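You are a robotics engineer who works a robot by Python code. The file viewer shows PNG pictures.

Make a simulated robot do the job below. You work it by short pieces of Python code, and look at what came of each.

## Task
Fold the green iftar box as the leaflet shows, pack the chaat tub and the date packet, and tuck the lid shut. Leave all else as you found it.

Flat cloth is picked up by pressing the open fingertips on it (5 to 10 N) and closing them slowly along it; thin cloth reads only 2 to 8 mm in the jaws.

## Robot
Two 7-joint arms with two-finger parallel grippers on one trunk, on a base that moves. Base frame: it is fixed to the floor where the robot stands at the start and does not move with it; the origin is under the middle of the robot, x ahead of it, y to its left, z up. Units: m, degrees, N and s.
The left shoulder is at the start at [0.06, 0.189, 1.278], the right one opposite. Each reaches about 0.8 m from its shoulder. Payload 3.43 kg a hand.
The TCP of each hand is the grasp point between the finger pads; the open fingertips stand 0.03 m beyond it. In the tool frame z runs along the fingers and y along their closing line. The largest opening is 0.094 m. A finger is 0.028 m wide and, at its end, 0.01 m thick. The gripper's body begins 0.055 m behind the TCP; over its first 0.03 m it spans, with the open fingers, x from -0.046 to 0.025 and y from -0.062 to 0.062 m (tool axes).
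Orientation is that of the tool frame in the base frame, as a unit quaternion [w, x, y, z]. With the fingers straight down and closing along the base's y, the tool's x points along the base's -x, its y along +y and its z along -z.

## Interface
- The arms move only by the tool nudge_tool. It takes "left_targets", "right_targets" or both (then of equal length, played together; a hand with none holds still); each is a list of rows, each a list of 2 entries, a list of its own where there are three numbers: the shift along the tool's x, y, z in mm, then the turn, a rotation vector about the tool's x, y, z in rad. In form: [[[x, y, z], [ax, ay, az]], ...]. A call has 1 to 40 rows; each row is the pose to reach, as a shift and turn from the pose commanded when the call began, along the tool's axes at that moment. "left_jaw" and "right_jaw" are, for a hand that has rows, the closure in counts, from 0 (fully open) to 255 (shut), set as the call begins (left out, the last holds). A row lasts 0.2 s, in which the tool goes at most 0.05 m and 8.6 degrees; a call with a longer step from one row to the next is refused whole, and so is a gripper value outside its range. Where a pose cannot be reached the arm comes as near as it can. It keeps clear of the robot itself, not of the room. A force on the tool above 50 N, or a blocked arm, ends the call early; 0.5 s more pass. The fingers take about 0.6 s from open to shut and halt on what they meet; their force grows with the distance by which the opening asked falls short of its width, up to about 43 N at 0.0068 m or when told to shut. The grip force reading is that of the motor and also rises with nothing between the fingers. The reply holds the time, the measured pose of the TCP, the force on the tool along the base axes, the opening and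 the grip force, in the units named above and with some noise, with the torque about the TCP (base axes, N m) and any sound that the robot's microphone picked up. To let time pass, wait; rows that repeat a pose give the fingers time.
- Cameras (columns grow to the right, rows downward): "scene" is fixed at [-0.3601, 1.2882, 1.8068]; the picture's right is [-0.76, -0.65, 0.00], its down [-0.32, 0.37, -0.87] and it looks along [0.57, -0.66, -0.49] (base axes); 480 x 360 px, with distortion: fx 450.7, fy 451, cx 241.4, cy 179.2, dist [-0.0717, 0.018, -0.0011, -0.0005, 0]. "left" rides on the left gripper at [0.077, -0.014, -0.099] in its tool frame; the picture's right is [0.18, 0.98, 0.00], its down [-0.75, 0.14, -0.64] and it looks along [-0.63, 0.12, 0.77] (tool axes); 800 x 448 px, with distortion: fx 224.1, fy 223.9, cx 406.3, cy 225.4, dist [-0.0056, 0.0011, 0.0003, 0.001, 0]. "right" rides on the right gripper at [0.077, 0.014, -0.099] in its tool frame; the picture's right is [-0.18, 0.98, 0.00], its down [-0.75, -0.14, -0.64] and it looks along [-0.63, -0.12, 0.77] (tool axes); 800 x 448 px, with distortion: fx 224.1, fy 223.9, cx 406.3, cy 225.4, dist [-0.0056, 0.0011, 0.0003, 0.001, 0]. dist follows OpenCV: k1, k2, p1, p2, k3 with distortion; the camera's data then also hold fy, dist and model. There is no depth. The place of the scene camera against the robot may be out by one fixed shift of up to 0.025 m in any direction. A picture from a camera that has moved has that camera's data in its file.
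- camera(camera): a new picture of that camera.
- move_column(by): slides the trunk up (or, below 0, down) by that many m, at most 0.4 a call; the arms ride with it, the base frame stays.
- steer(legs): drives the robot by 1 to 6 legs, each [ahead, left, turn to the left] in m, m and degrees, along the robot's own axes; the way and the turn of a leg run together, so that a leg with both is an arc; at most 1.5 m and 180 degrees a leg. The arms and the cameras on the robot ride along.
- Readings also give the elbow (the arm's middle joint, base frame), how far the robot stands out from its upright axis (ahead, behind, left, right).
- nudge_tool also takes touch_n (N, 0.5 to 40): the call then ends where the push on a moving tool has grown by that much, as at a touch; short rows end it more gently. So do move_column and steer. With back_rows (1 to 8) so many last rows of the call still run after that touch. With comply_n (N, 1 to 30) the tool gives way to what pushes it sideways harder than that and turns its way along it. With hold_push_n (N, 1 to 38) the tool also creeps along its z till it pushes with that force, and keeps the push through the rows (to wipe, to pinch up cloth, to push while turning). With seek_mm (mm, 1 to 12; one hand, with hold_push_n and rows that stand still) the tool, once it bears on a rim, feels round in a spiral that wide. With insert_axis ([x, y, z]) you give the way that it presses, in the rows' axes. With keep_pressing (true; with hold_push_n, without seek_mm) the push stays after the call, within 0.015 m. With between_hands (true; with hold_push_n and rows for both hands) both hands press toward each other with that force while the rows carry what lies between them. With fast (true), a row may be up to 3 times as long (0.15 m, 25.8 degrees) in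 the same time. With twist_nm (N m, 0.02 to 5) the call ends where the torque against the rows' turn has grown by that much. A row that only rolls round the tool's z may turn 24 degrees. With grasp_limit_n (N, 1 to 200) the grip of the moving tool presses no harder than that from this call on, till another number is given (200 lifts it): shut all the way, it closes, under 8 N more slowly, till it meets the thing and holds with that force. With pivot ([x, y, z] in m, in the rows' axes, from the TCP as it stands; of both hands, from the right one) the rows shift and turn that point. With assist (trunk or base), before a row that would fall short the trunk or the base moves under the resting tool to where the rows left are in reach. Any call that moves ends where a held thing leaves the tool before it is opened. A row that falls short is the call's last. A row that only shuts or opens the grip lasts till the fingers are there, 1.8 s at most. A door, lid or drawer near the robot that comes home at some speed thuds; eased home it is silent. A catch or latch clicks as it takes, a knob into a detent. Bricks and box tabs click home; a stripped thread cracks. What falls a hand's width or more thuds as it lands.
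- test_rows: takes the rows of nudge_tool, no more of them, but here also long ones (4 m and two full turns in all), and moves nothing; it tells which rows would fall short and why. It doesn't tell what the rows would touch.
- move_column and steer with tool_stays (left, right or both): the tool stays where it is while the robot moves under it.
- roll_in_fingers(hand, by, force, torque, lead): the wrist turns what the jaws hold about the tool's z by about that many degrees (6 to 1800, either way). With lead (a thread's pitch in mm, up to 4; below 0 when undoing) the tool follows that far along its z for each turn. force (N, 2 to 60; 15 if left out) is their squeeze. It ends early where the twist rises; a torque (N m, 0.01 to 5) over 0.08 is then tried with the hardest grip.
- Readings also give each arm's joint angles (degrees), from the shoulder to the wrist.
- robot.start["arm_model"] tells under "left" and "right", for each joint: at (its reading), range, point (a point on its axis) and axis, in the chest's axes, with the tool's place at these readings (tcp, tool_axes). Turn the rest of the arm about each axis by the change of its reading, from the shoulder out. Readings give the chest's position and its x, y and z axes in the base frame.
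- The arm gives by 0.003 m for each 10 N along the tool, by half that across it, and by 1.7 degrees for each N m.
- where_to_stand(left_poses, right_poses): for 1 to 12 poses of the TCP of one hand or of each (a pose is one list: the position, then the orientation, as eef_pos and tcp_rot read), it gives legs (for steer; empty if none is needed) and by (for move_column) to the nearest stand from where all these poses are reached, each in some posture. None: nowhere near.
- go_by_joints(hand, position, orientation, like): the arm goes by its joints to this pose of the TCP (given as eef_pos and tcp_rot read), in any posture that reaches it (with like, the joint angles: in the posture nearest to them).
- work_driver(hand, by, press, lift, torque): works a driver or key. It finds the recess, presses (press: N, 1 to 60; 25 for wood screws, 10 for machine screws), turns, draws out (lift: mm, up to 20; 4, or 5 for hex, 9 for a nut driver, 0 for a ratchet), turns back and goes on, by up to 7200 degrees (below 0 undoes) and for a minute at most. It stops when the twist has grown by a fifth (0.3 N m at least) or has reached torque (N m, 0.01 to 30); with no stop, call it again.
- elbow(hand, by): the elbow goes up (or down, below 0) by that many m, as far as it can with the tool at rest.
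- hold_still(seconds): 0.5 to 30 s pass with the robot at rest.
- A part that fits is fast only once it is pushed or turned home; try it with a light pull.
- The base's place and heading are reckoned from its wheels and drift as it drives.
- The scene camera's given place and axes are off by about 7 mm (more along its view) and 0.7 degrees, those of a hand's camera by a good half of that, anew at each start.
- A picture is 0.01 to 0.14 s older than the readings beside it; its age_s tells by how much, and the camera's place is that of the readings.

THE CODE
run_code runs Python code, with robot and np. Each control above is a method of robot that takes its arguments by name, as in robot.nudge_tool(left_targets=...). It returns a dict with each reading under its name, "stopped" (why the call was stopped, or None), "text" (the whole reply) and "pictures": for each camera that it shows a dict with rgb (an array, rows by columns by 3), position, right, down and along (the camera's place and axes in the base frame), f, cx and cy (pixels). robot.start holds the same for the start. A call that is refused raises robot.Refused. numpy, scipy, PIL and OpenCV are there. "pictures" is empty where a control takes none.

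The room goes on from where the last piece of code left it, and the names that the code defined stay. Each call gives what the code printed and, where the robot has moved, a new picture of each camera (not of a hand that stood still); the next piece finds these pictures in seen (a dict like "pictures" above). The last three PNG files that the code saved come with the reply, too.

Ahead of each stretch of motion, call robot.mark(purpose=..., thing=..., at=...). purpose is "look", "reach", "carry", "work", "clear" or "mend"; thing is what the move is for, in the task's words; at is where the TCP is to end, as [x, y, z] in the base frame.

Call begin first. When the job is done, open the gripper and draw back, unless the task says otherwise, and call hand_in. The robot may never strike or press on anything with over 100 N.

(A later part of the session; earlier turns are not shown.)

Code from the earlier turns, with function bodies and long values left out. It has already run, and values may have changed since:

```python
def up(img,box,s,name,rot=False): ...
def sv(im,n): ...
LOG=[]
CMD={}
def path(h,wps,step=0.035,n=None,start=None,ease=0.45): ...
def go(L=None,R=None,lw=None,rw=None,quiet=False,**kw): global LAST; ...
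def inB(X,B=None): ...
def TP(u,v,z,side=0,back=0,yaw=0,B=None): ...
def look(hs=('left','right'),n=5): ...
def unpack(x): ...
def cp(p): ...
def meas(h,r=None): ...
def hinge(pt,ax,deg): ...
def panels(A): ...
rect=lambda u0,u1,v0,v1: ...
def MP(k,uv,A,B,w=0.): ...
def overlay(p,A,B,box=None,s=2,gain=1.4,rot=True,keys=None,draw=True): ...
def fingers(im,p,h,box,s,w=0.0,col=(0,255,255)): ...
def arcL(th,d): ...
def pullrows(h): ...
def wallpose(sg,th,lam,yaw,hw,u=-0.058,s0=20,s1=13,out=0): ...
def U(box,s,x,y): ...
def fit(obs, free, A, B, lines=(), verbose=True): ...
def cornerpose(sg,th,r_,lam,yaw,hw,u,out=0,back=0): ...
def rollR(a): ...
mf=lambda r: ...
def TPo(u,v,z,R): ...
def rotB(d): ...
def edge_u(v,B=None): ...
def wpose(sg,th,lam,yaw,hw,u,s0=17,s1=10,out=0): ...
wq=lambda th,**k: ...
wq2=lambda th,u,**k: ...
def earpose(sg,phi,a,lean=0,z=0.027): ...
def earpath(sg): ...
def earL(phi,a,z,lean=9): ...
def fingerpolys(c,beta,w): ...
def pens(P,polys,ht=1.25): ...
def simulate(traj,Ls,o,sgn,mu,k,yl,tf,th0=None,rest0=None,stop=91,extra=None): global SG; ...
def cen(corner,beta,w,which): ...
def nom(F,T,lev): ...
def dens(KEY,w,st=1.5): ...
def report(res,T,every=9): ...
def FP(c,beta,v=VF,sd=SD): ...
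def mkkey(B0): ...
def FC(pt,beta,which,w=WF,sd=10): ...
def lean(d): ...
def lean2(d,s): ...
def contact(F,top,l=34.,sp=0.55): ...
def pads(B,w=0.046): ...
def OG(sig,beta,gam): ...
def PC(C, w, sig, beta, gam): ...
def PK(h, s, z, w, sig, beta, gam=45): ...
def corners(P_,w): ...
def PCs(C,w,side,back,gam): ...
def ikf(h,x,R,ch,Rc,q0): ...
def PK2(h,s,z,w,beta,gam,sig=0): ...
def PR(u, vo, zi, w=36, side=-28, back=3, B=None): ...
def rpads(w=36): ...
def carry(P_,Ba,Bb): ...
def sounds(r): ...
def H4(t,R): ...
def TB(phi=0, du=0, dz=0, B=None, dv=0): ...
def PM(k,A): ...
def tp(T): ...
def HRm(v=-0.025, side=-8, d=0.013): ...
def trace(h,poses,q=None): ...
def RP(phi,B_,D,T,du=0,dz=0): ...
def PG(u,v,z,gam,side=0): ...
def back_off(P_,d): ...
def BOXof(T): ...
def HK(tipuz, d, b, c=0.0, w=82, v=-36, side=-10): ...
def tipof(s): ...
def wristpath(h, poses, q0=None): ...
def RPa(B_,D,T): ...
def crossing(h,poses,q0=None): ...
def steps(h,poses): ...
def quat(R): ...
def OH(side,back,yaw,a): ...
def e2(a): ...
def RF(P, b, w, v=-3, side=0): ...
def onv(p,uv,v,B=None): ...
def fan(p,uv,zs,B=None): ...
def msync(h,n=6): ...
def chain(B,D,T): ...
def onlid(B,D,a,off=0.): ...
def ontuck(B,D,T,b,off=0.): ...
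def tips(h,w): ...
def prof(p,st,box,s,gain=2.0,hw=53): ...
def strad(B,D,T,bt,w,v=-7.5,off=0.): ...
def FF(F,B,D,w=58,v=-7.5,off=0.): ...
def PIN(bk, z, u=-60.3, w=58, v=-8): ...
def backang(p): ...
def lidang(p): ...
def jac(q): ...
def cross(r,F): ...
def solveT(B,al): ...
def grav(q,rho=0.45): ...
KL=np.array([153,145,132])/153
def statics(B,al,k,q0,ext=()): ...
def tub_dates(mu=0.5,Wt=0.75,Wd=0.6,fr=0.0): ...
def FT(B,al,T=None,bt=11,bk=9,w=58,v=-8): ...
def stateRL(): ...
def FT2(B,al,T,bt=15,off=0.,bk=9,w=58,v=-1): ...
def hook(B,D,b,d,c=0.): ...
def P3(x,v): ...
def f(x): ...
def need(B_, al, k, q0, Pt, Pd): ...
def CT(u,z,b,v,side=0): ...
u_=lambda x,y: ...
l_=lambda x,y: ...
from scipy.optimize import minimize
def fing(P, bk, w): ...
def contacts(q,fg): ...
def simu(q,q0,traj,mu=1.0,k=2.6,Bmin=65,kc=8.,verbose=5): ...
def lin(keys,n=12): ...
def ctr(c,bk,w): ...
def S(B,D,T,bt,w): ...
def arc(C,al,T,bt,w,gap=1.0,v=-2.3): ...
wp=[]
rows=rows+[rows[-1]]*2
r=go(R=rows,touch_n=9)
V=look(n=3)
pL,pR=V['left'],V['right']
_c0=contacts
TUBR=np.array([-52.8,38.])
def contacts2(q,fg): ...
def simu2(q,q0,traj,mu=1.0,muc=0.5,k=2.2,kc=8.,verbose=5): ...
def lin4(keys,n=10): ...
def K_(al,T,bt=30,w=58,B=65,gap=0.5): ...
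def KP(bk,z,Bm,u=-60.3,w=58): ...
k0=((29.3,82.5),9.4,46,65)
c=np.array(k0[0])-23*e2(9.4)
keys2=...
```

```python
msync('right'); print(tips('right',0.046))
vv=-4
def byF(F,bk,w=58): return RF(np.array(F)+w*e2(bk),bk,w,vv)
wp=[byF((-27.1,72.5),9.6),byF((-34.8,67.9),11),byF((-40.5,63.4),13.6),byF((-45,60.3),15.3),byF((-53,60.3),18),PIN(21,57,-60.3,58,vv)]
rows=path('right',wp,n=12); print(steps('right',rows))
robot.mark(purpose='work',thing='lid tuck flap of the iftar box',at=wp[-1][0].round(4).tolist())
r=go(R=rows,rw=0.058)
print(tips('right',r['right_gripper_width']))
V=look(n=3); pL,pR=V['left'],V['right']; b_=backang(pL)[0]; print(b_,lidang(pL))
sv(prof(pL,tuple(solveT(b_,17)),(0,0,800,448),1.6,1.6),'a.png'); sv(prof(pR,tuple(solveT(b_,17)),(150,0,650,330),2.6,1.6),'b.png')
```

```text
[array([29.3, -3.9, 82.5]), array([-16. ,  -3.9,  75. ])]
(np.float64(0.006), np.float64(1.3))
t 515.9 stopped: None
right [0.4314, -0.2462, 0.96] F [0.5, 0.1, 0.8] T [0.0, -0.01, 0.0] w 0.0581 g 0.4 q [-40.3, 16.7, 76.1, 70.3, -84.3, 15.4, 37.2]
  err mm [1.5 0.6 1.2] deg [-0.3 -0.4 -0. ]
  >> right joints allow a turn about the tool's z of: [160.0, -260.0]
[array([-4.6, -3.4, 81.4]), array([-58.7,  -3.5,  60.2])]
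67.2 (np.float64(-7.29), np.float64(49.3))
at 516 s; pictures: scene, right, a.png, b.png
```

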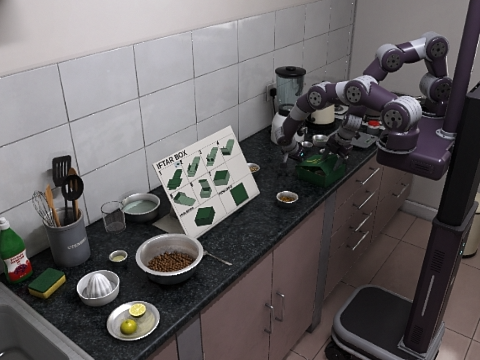

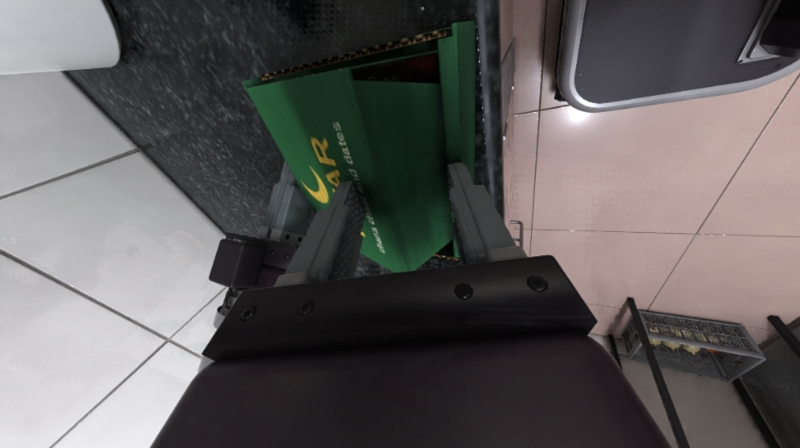

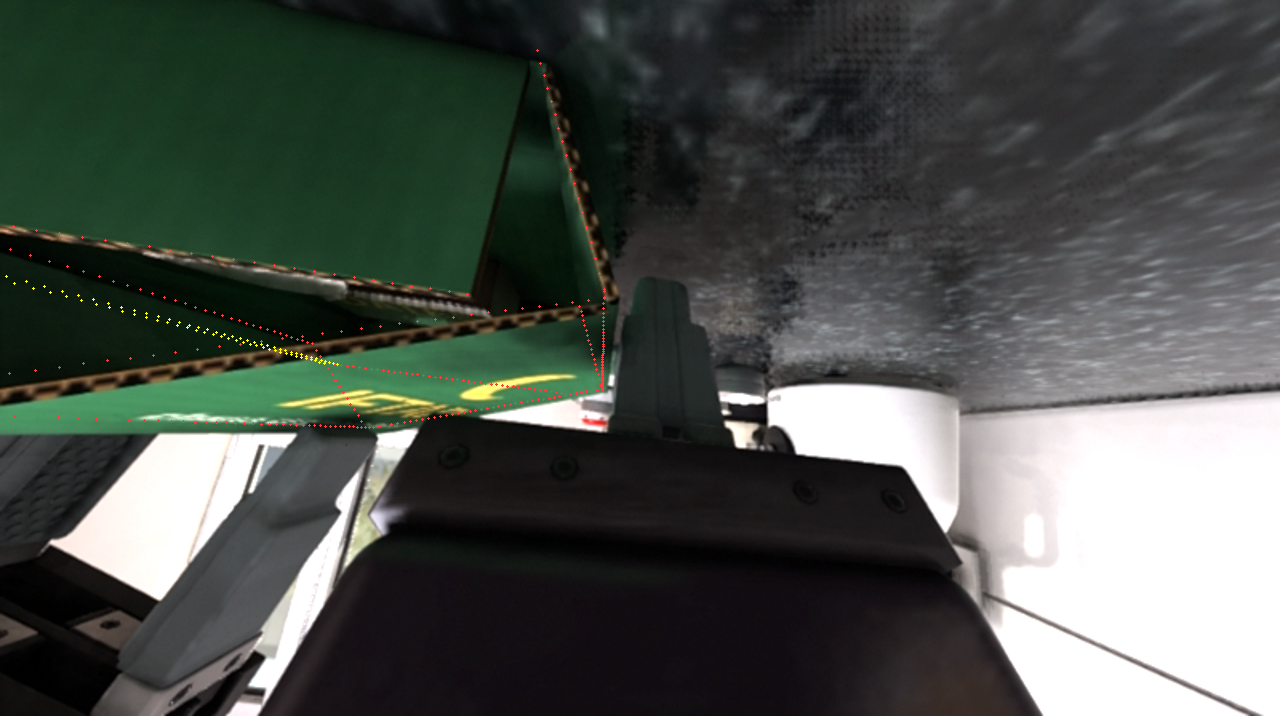

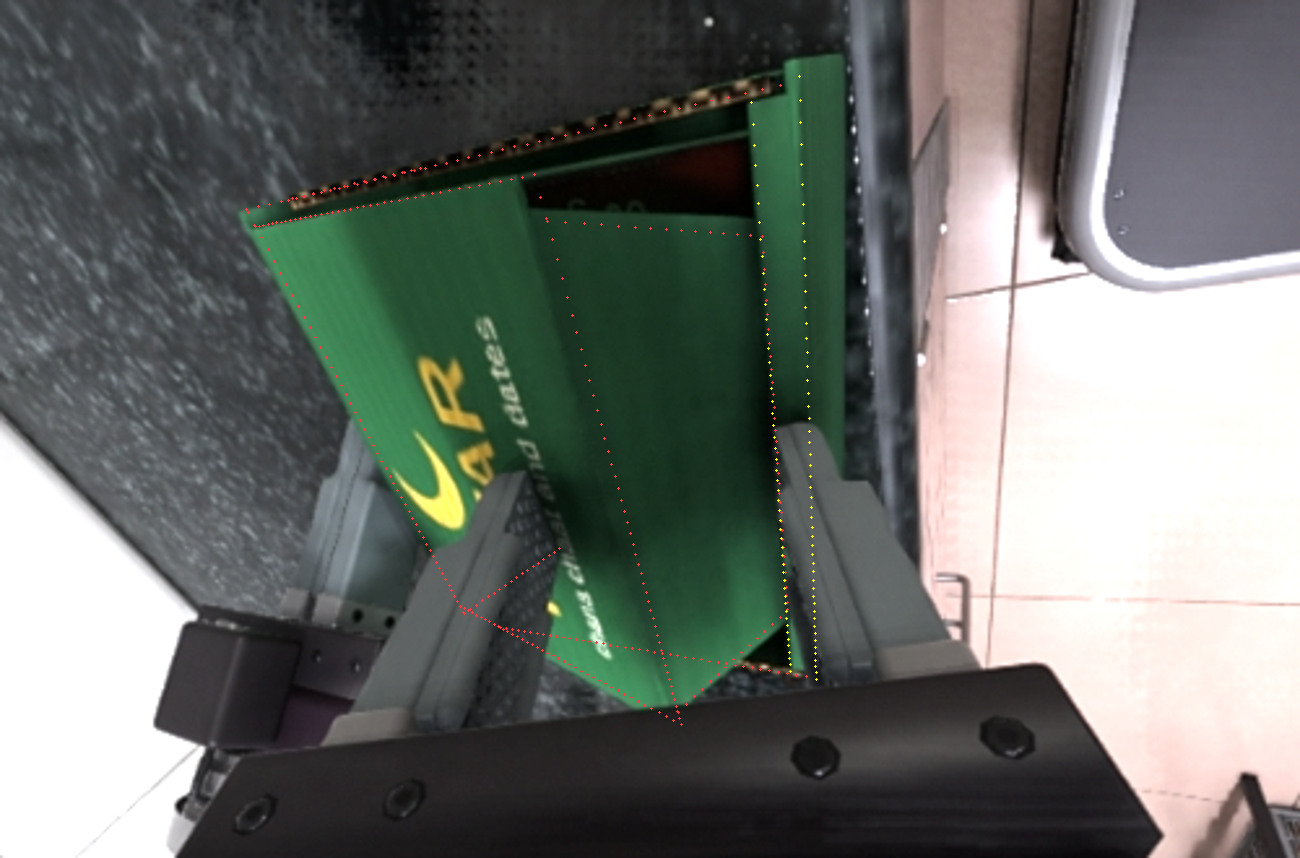

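```python
msync('right')
pe=PIN(21,52.8,-60.6,58,vv)
robot.mark(purpose='work',thing='iftar box lid (steady the front wall)',at=pe[0].round(4).tolist())
rows=path('right',[pe],n=3); rows+=[rows[-1]]*2
r=go(R=rows,touch_n=12); print(r['right_mean force'],tips('right',0.058))
if not r['stopped'] and r['right_mean force'][2]>3.5:
    pl=TP(0.0803,0.002,0.0225,38,0,-90)
    print(inB(CMD['left'][0]+CMD['left'][1][:,2]*0.03)*1000,tips('left',0))
    robot.mark(purpose='work',thing='iftar box lid (back wall upright)',at=pl[0].round(4).tolist())
    rows=path('left',[pl],n=7); rows+=[rows[-1]]*2
    r=go(L=rows,touch_n=9); print(r['left_mean force'],r['right_mean force'],tips('left',0),tips('right',0.058))
V=look(n=3); pL,pR=V['left'],V['right']; b_=backang(pL)[0]; print(b_,lidang(pL))
sv(prof(pL,tuple(solveT(b_,16.5)),(0,0,800,448),1.6,1.6),'a.png'); sv(prof(pR,tuple(solveT(b_,16.5)),(150,0,650,330),2.6,1.6),'b.png')
```

```text
t 517.1 stopped: None
right [0.4293, -0.2463, 0.9581] F [1.5, -0.6, 2.8] T [0.04, -0.03, -0.06] w 0.0581 g 0.0 q [-40.2, 16.5, 77.4, 69.5, -84.8, 14.9, 37.9]
  err mm [-0.6 -0.3  0.6] deg [ 0.   0.  -0.1]
  >> right joints allow a turn about the tool's z of: [160.0, -260.0]
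[1.37, -1.31, 3.84] [array([-7. , -4.4, 76.3]), array([-61.2,  -4.3,  55.5])]
[1.06500000e+02 8.51355344e-15 2.20000000e+01] [array([105.9,  -0.8,  21.3]), array([105.9,  -0.8,  21.3])]
t 519.1 stopped: None
left [0.557, -0.2283, 0.909] F [2.6, 0.2, 0.1] T [0.04, 0.0, -0.02] w 0.0 g 33.9 q [-5.7, 68.3, 28.0, 57.2, 60.3, 44.6, -140.7]
  err mm [ 0.7 -0.3 -0.8] deg [ 0.4 -0.  -0.3]
  >> left joints allow a turn about the tool's z of: [40.0, -310.0]
[2.64, -0.75, 1.26] [-1.64, 1.24, 2.56] [array([80.9,  1.9, 21.6]), array([80.9,  1.9, 21.6])] [array([-9.2, -4.4, 76.5]), array([-63.5,  -4.2,  55.9])]
91.5 (np.float64(-9.73), np.float64(50.9))
at 519 s; pictures: scene, right, left, a.png, b.png
```

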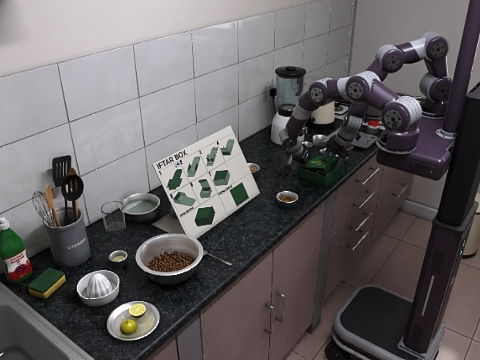

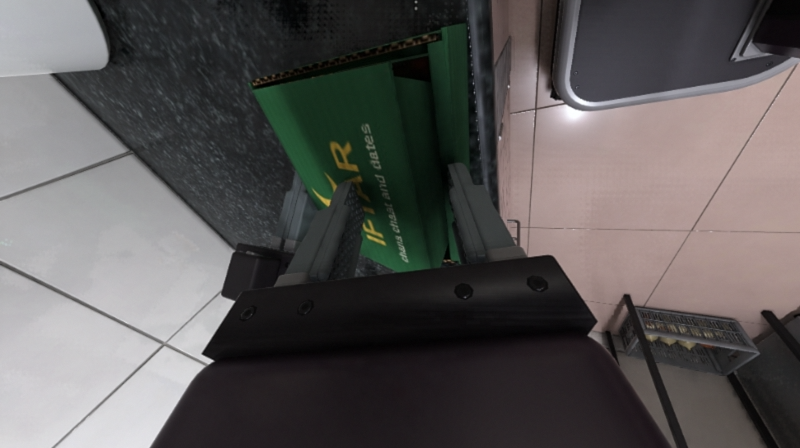

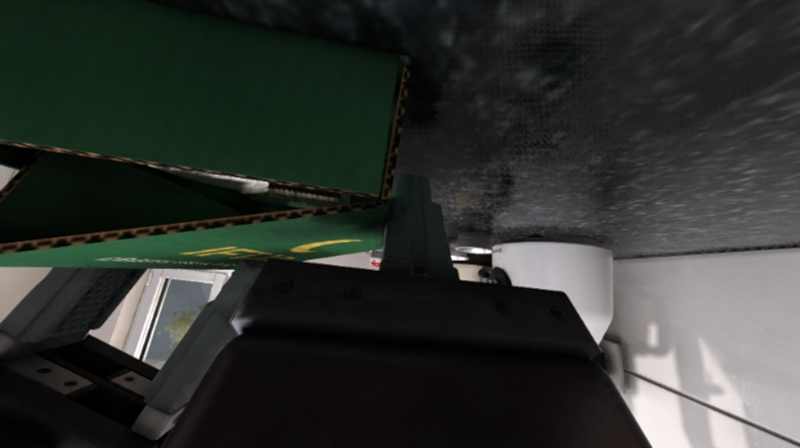

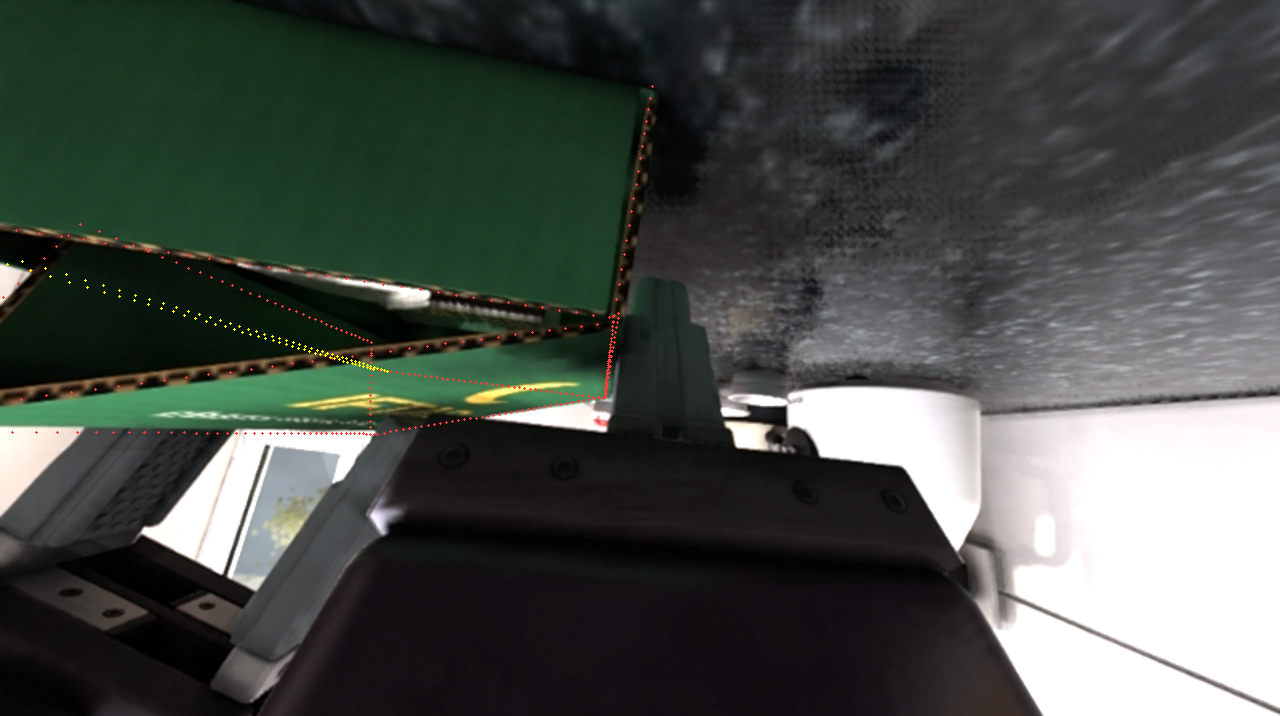

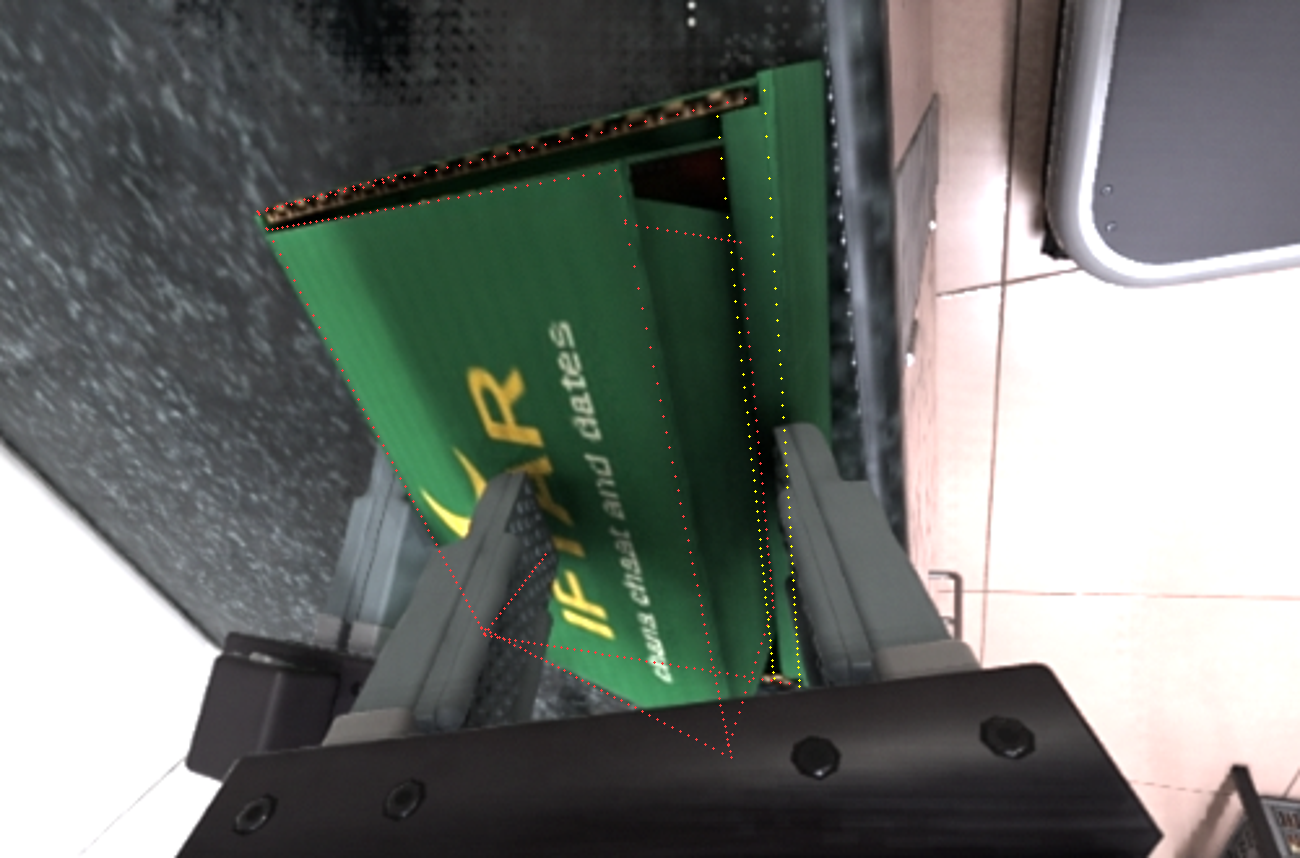

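```python
wp=[PIN(14,52.6,-60.4,58,vv),PIN(6,52.5,-60.4,58,vv),PIN(-1.3,52.3,-60.4,58,vv)]
robot.mark(purpose='work',thing='iftar box lid (press the tuck home)',at=wp[-1][0].round(4).tolist())
rows=path('right',wp,n=10); rows+=[rows[-1]]*2; print(steps('right',rows))
r=go(R=rows,touch_n=14); print(r['left_mean force'] if 'left_mean force' in r else r['left_force'],r.get('right_mean force'),tips('left',0),tips('right',0.058))
V=look(n=3); pL,pR=V['left'],V['right']; b_=backang(pL)[0]
try: print(b_,lidang(pL))
except Exception as e: print(b_,e)
sv(prof(pL,(b_,180-b_,90),(0,0,800,448),1.6,1.6),'a.png'); sv(prof(pR,(b_,180-b_,90),(150,0,650,330),2.6,1.6),'b.png')
```

```text
(np.float64(0.002), np.float64(2.7))
t 521.5 stopped: stopped in row 9 (right hand): the force on the tool changed by as much as was asked; the commanded pose now lies on the row's line, as far along as the tool got
right [0.4381, -0.249, 0.9508] F [-1.7, -0.9, 2.3] T [-0.05, 0.12, 0.03] w 0.0583 g 0.2 q [-31.9, 65.0, -9.4, 117.1, -23.6, 4.7, -29.5]
  err mm [-6.3 -1.7  6.4] deg [ 0.1 -4.6 -0.1]
  >> right joints allow a turn about the tool's z of: [210.0, -150.0]
  >> stopped in row 9 (right hand): the force on the tool changed by as much as was asked; the commanded pose now lies on the row's line, as far along as the tool got
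[1.1, 1.0, 0.0] None [array([80.6,  1.7, 21.8]), array([80.6,  1.7, 21.8])] [array([-6.2, -5.9, 59.8]), array([-64.1,  -5.8,  56.4])]
90.5 (np.float64(2.33), np.float64(59.0))
at 522 s; pictures: scene, right, a.png, b.png
```

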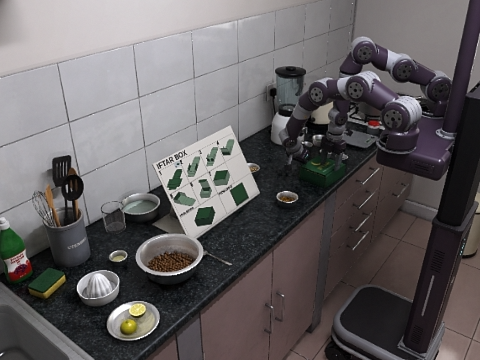

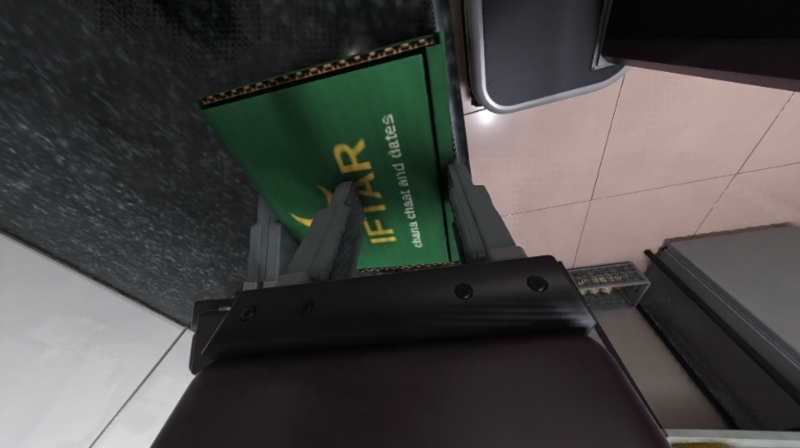

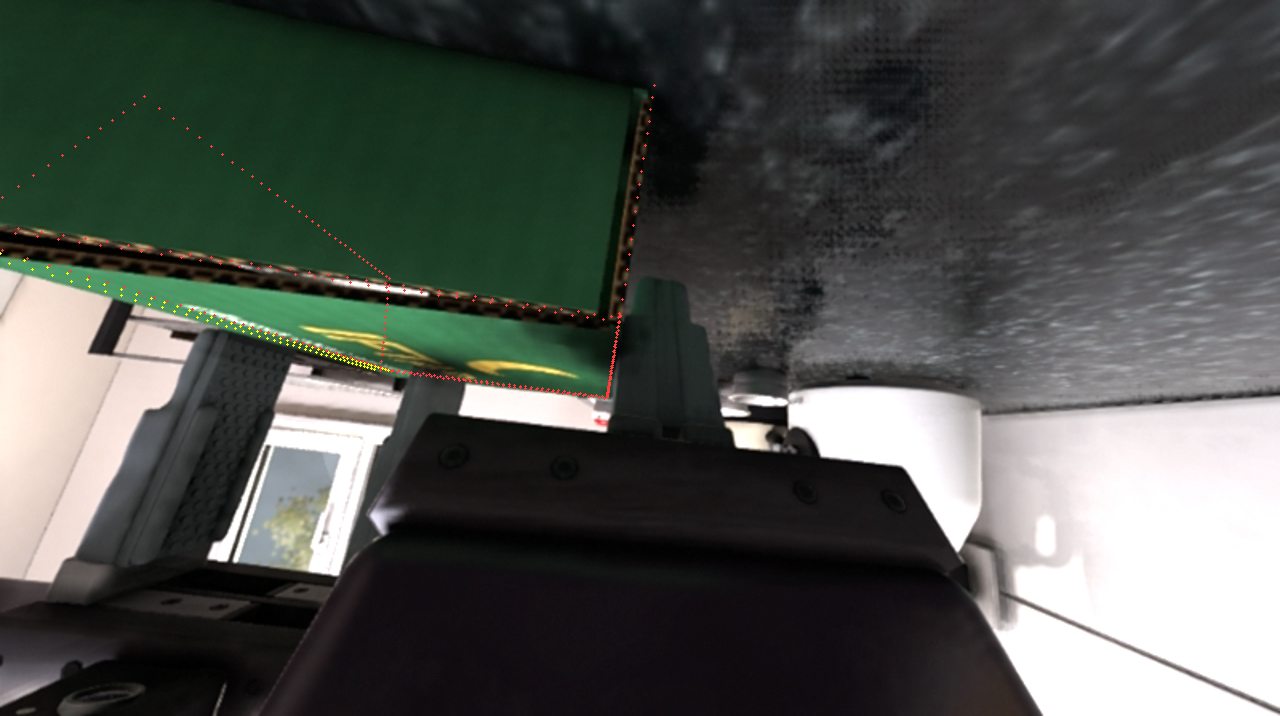

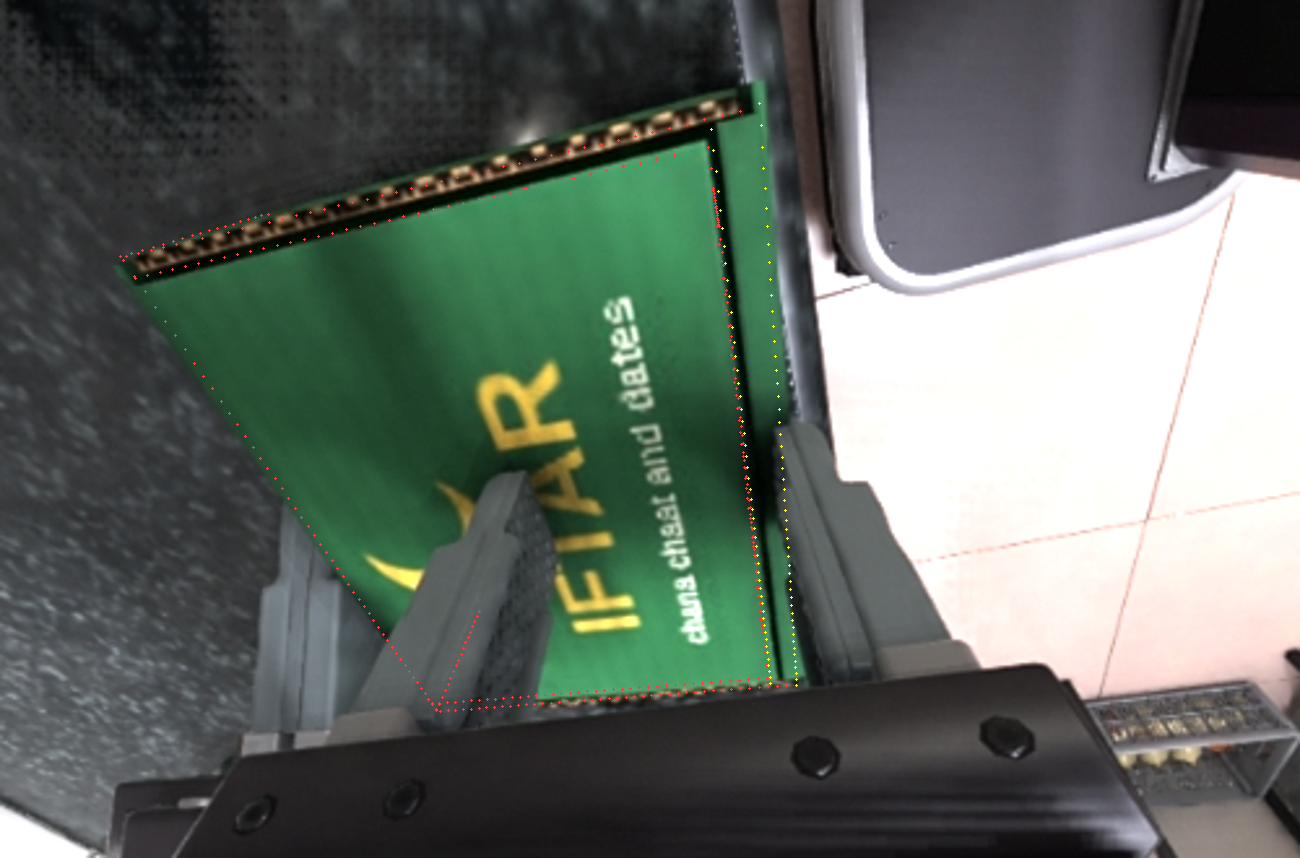

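```python
msync('right'); print(tips('right',0.058))
pe=PIN(-1.5,53.0,-62.3,58,-5.8)
robot.mark(purpose='work',thing='iftar box lid (press the tuck home)',at=pe[0].round(4).tolist())
rows=path('right',[PIN(1,54.5,-62.5,58,-5.8),pe],n=5); rows+=[rows[-1]]*2; print(steps('right',rows))
r=go(R=rows,touch_n=16); print(r['left_mean force'] if 'left_mean force' in r else r['left_force'],r.get('right_mean force'),tips('left',0),tips('right',0.058))
V=look(n=3); pL,pR=V['left'],V['right']; b_=backang(pL)[0]
try: print(b_,lidang(pL))
except Exception as e: print(b_,e)
sv(prof(pL,(b_,180-b_,90),(0,0,800,448),1.6,1.6),'a.png'); sv(prof(pR,(b_,180-b_,90),(150,0,650,330),2.6,1.6),'b.png')
```

```text
[array([-6.2, -5.9, 59.8]), array([-64.1,  -5.8,  56.4])]
(np.float64(0.002), np.float64(1.2))
t 523.1 stopped: None
right [0.4414, -0.2482, 0.9488] F [-1.1, -0.1, 9.8] T [0.03, 0.26, 0.01] w 0.0583 g 0.7 q [-30.2, 67.3, -11.1, 113.3, 3.7, 11.5, -58.5]
  err mm [-0.1  0.6  2.9] deg [ 0.  -0.2 -0. ]
  >> right joints allow a turn about the tool's z of: [230.0, -110.0]
[2.18, -0.5, -0.66] [-2.1, -0.14, 9.27] [array([80.5,  1.4, 21.6]), array([80.5,  1.4, 21.6])] [array([-4.3, -5.2, 54.5]), array([-62.3,  -5.2,  55.8])]
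90.6 (np.float64(0.15), np.float64(54.7))
at 523 s; pictures: scene, right, a.png, b.png
```

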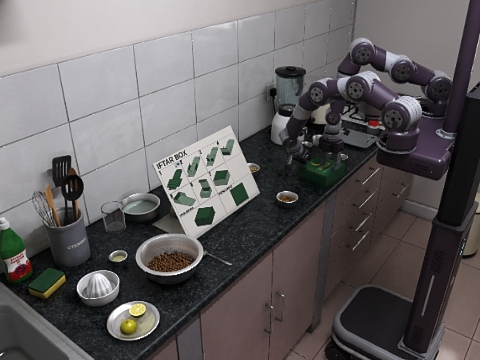

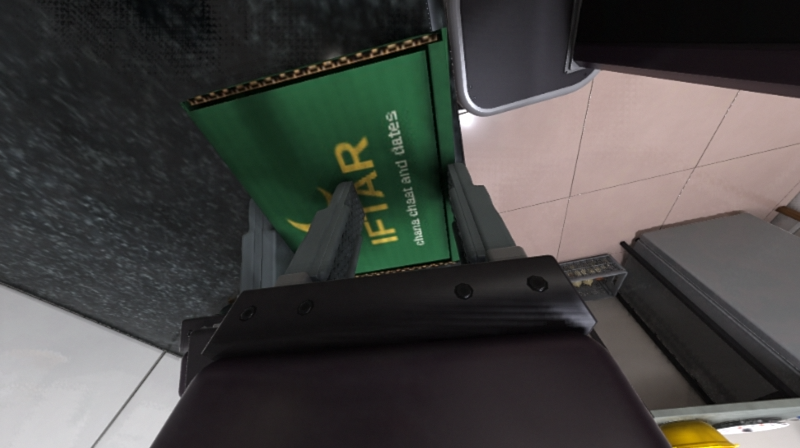

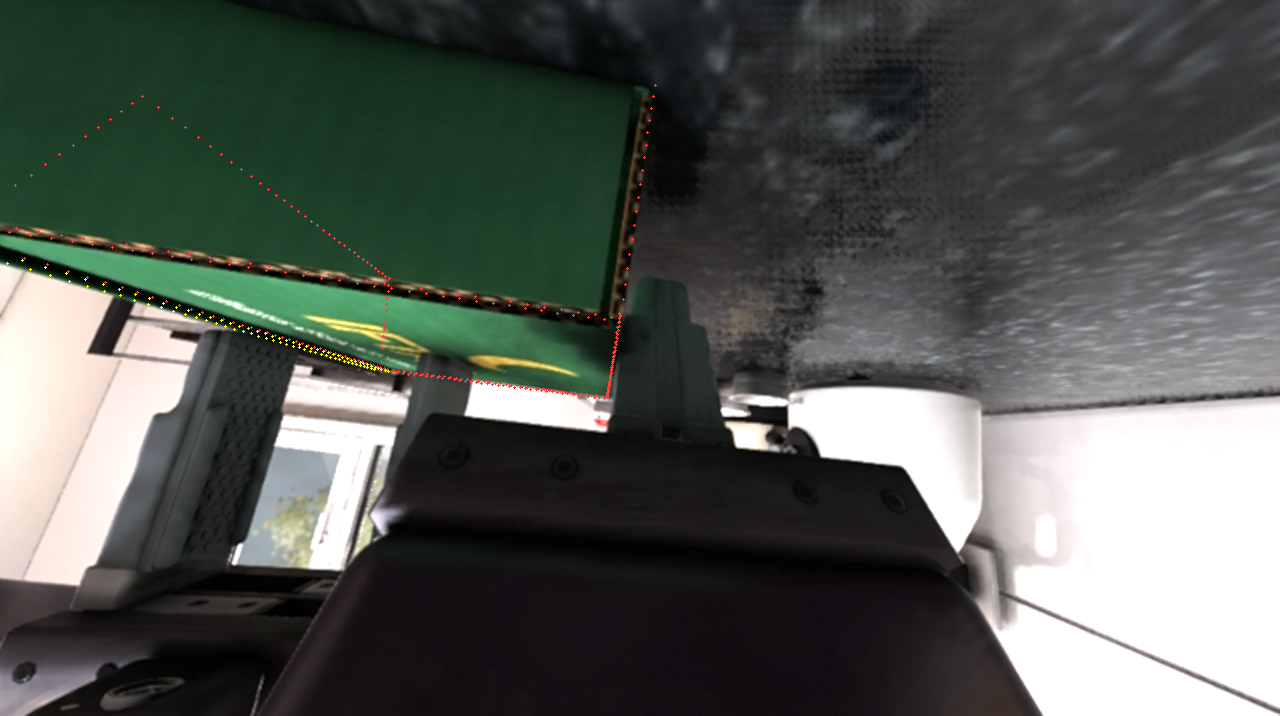

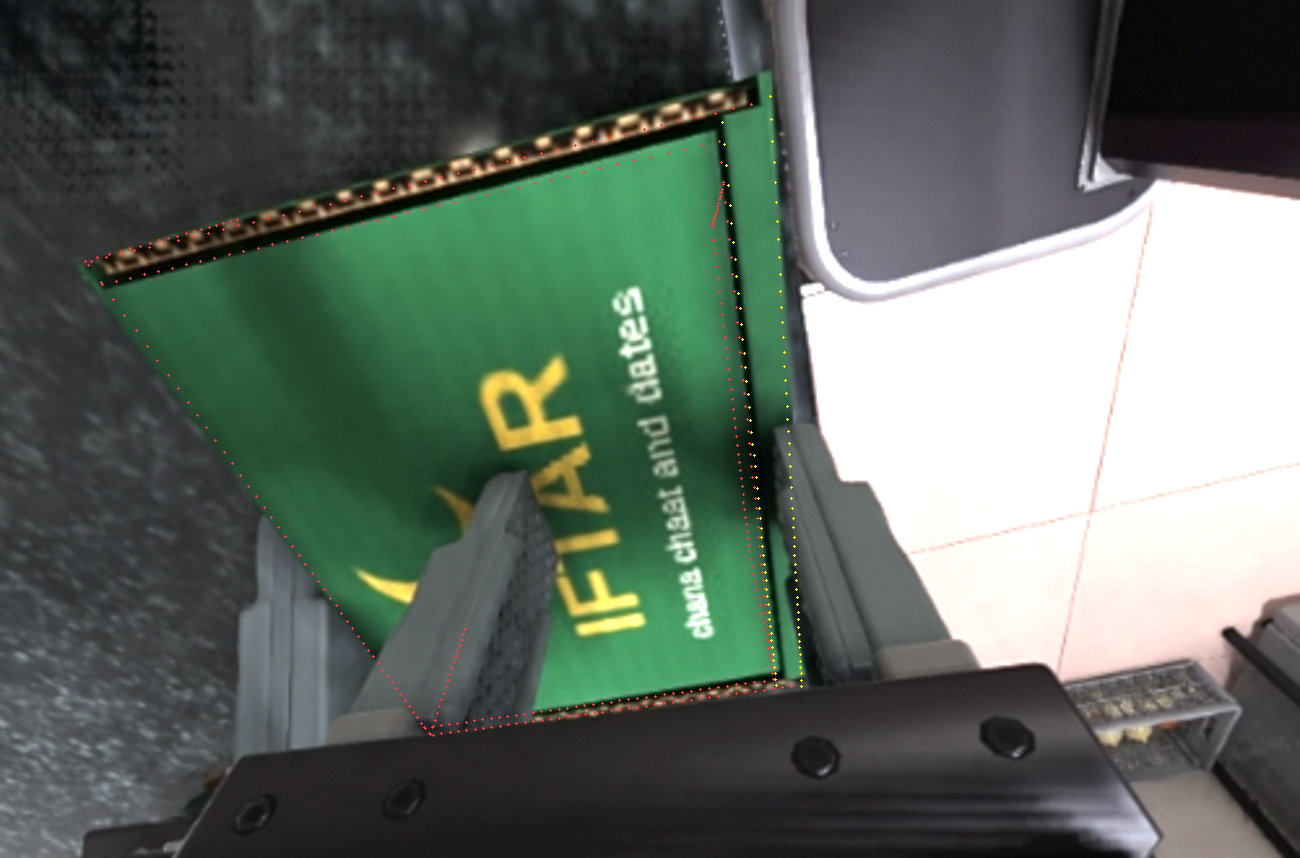

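```python
Rr=[PIN(b,z,-62.3,58,-5.8) for b,z in ((-0.2,53.3),(1.2,53.5),(1.2,53.6),(1.2,53.8),(1.2,54.4),(1.0,58.5),(0.6,68),(0.2,81),(0,93),(0,100))]
Ll=[TP(0.0803+d/1000,0.002,0.0225+max(0,d-16)*0.0002,38,0,-90) for d in (0,0.7,3.5,7,11,16,22,27,30,31)]
print(steps('right',Rr),steps('left',Ll))
robot.mark(purpose='clear',thing='iftar box lid',at=Rr[-1][0].round(4).tolist())
r=go(L=Ll,R=Rr)
V=look(n=3); pL,pR=V['left'],V['right']; b_=backang(pL)[0]
try: print(b_,lidang(pL))
except Exception as e: print(b_,e)
sv(prof(pL,tuple(solveT(b_,-1)),(0,0,800,448),1.6,1.6),'a.png'); sv(prof(pR,tuple(solveT(b_,-1)),(150,0,650,330),2.6,1.6),'b.png')
```

```text
(np.float64(0.013), np.float64(1.4)) (np.float64(0.006), np.float64(0.0))
t 525.5 stopped: None
left [0.5871, -0.2323, 0.9115] F [-0.2, 0.6, 0.0] T [0.0, -0.01, 0.02] w 0.0 g 33.2 q [-5.7, 74.6, 21.5, 50.6, 54.7, 48.3, -132.8]
right [0.4402, -0.2487, 0.9931] F [0.3, 0.3, 0.3] T [-0.05, -0.01, 0.0] w 0.0583 g 0.4 q [-31.0, 59.5, -11.4, 118.5, -2.2, 12.8, -51.8]
  err mm [ 1.7  0.2 -0.5] deg [ 0.2  0.1 -0.4]
  err mm [ 0.4  0.5 -0.1] deg [-0.1 -0.6 -0.1]
  >> left joints allow a turn about the tool's z of: [40.0, -300.0]
  >> right joints allow a turn about the tool's z of: [220.0, -120.0]
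68.9 (np.float64(-10.77), np.float64(43.3))
at 526 s; pictures: scene, right, left, a.png, b.png
```

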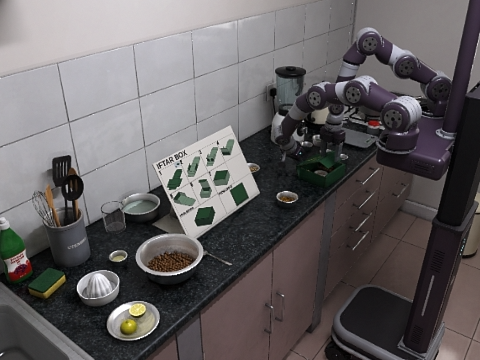

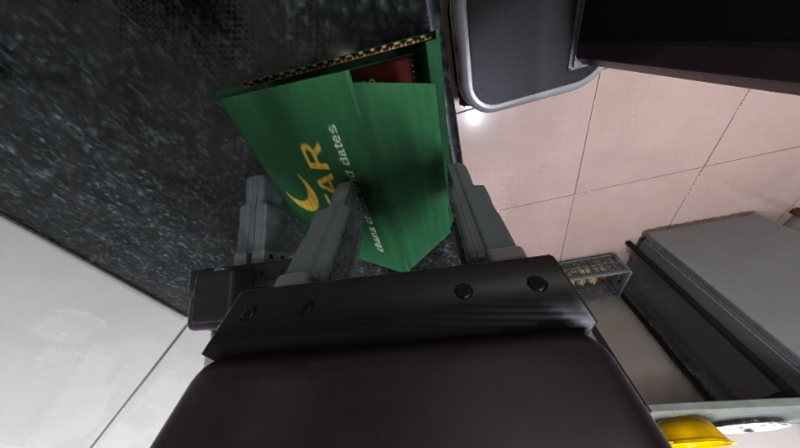

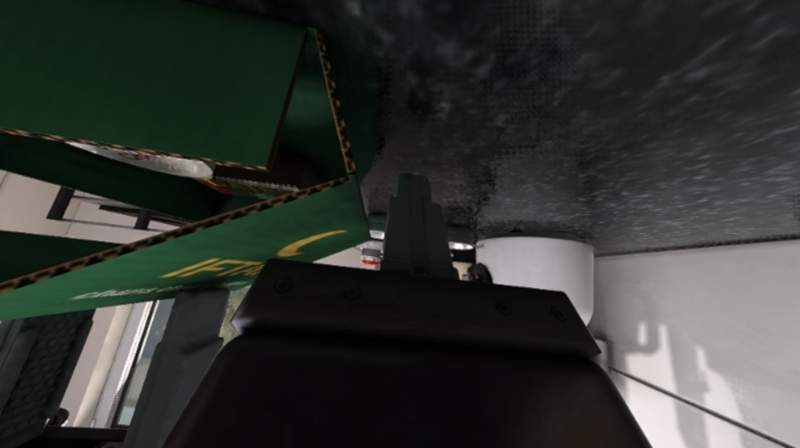

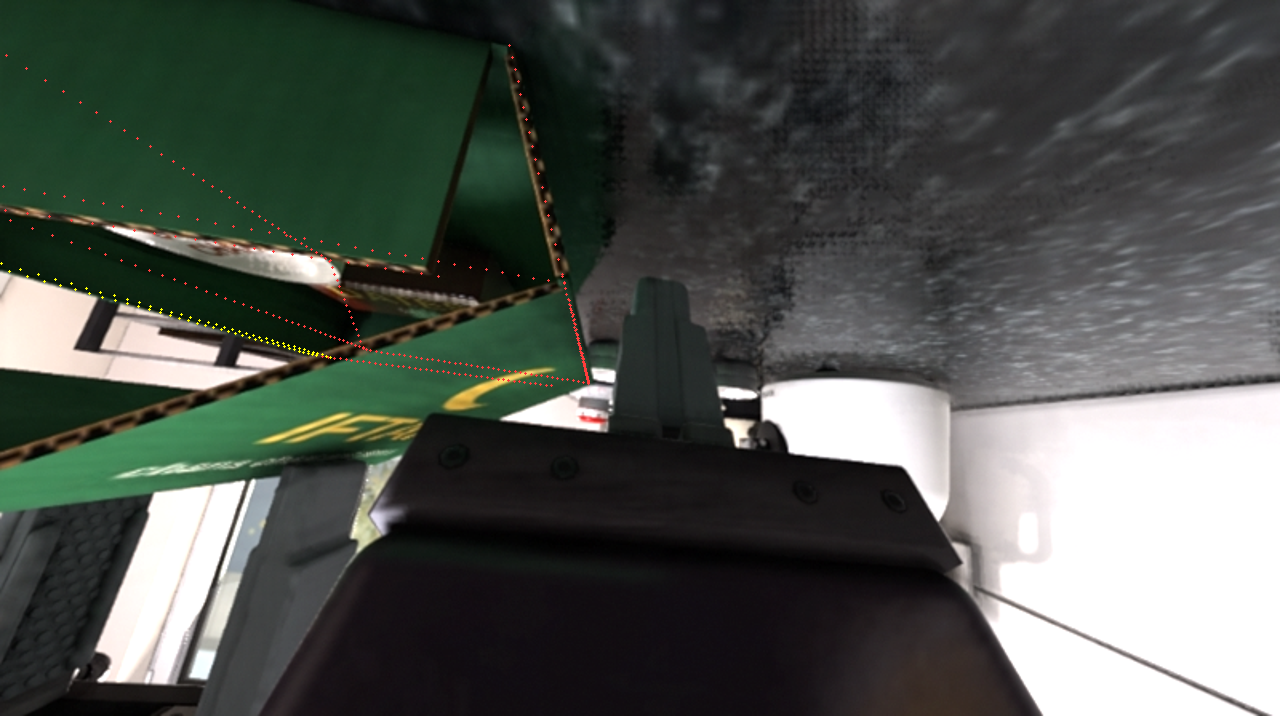

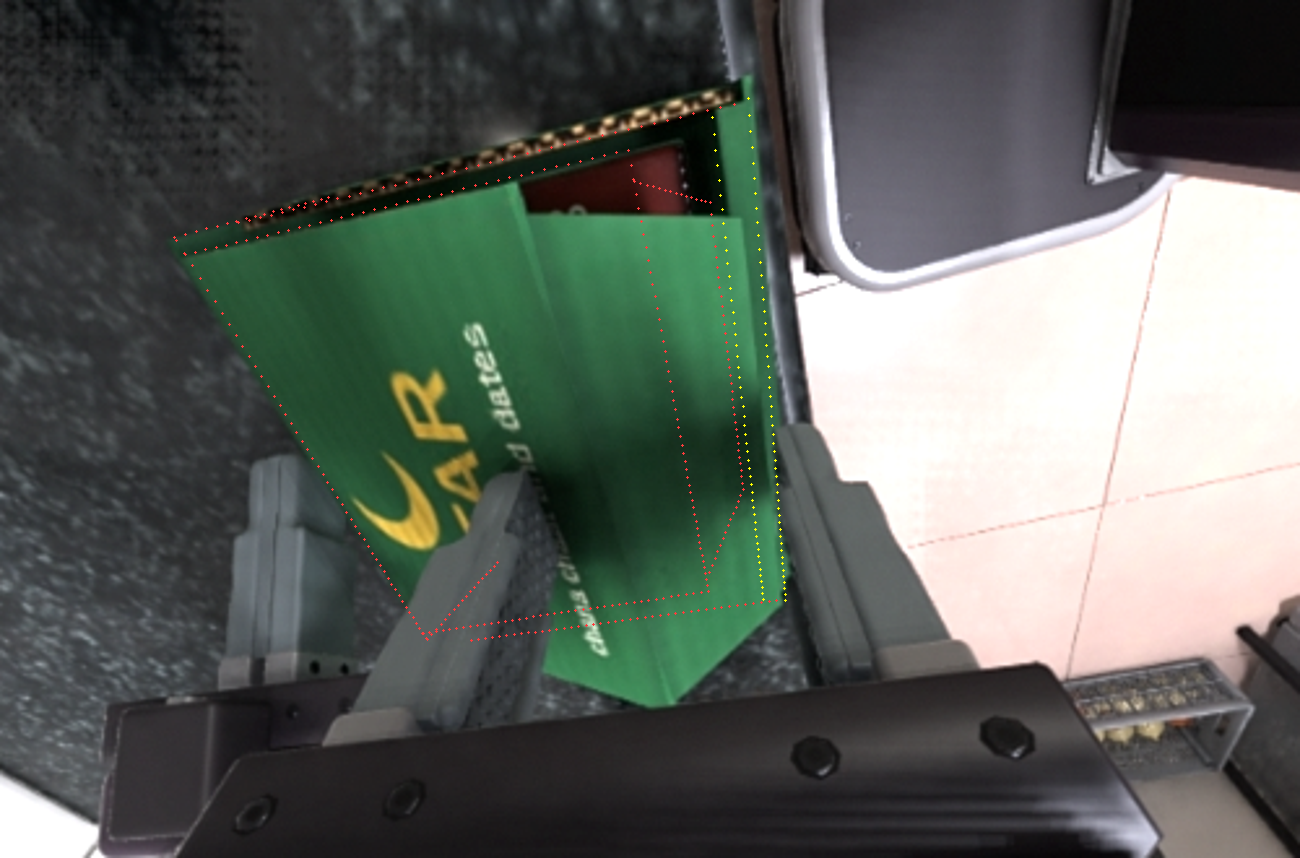

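```python
V=look(n=8); pL,pR=V['left'],V['right']
print(tips('right',0.058),tips('left',0))
print(inB(cp(pR)['position'])*1000, inB(cp(pL)['position'])*1000)
def gam(p,box,s,name,g=0.55):
    im=(255*(p['rgb']/255.)**g).astype(np.uint8); up(im,box,s,name)
gam(pL,(0,100,400,330),3.2,'a.png'); gam(pR,(330,10,480,130),8,'b.png')
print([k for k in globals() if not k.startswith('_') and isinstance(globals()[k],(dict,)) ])
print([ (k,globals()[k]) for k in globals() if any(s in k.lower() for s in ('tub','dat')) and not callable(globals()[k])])
for l in LOG:
    if 95<l['clock']<200: print(l['clock'],'L',l['left_force'],l['left_gripper_width'],'R',l['right_force'],l['right_gripper_width'])
```

```text
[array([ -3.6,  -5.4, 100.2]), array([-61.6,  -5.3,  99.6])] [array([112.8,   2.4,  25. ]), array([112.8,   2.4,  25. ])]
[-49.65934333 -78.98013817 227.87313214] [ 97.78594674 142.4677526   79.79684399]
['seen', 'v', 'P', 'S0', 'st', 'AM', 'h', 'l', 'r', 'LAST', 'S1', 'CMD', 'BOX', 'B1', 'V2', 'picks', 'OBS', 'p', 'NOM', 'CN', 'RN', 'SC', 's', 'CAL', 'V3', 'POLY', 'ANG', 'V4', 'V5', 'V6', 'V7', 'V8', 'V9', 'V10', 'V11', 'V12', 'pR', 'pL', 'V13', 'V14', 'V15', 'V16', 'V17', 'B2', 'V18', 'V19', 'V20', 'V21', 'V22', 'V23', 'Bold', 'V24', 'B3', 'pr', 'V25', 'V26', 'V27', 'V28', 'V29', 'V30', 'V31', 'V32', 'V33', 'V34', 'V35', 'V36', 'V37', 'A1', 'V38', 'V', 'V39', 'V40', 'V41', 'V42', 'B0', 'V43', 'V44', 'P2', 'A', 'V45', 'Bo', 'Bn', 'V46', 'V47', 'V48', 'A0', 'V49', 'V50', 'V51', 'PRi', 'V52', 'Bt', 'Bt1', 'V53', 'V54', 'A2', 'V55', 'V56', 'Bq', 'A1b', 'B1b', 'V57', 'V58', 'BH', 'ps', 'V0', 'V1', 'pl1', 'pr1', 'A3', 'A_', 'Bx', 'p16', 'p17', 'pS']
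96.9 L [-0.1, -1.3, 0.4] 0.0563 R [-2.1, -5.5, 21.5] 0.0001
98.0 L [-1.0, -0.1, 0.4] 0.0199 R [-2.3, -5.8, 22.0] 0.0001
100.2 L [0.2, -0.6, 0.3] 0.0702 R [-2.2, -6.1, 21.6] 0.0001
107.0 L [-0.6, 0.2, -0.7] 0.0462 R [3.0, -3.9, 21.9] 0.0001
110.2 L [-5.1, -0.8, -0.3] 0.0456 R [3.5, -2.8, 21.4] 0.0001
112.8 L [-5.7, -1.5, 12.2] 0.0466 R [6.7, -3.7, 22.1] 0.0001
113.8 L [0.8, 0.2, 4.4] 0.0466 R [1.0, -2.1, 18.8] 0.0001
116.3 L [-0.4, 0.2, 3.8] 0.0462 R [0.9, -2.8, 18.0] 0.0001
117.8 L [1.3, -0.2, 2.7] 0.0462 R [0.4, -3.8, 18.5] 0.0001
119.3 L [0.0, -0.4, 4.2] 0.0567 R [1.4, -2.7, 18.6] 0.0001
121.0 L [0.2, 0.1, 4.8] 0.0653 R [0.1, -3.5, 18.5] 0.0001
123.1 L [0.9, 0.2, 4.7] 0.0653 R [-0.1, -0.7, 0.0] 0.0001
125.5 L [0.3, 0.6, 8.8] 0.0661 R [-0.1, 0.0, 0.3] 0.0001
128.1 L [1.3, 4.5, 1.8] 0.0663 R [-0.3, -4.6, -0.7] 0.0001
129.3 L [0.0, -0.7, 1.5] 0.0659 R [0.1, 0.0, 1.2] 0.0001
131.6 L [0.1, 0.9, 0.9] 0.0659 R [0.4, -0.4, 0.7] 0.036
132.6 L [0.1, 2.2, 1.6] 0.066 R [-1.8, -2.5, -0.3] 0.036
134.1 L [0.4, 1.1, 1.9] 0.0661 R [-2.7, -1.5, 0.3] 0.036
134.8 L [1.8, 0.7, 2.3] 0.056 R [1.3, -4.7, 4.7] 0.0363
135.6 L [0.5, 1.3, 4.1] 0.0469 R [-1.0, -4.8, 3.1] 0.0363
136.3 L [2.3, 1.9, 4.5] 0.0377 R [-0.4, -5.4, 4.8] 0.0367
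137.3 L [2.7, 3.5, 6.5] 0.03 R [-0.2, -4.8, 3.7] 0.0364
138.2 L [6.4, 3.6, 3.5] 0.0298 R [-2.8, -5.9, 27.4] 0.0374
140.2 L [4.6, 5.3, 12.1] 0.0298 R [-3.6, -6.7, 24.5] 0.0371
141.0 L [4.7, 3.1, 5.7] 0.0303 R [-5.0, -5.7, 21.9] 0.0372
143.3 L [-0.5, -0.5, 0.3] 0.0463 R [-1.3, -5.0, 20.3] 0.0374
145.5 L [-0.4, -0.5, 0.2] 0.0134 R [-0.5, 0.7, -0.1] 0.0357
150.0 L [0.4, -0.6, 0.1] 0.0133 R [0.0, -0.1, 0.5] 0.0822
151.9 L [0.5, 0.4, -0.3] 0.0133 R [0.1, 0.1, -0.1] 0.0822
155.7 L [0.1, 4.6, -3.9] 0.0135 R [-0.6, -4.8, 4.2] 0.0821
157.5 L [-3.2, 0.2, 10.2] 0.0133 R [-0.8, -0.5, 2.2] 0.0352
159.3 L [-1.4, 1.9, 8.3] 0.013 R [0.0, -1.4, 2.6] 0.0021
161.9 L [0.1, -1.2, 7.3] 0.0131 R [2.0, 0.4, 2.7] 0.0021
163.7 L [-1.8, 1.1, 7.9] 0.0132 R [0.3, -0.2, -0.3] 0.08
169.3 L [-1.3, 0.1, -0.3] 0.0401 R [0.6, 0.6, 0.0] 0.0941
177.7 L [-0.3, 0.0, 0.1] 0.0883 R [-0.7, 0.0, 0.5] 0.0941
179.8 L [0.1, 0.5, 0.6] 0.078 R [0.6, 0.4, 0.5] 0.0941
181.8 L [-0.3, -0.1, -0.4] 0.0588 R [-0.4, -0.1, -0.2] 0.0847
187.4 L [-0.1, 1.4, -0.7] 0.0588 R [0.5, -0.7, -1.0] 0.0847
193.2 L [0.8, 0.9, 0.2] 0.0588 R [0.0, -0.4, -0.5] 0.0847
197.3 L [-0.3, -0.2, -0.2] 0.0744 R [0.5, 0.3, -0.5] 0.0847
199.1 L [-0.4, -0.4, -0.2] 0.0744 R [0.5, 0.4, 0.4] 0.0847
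at 526 s; pictures: a.png, b.png
```

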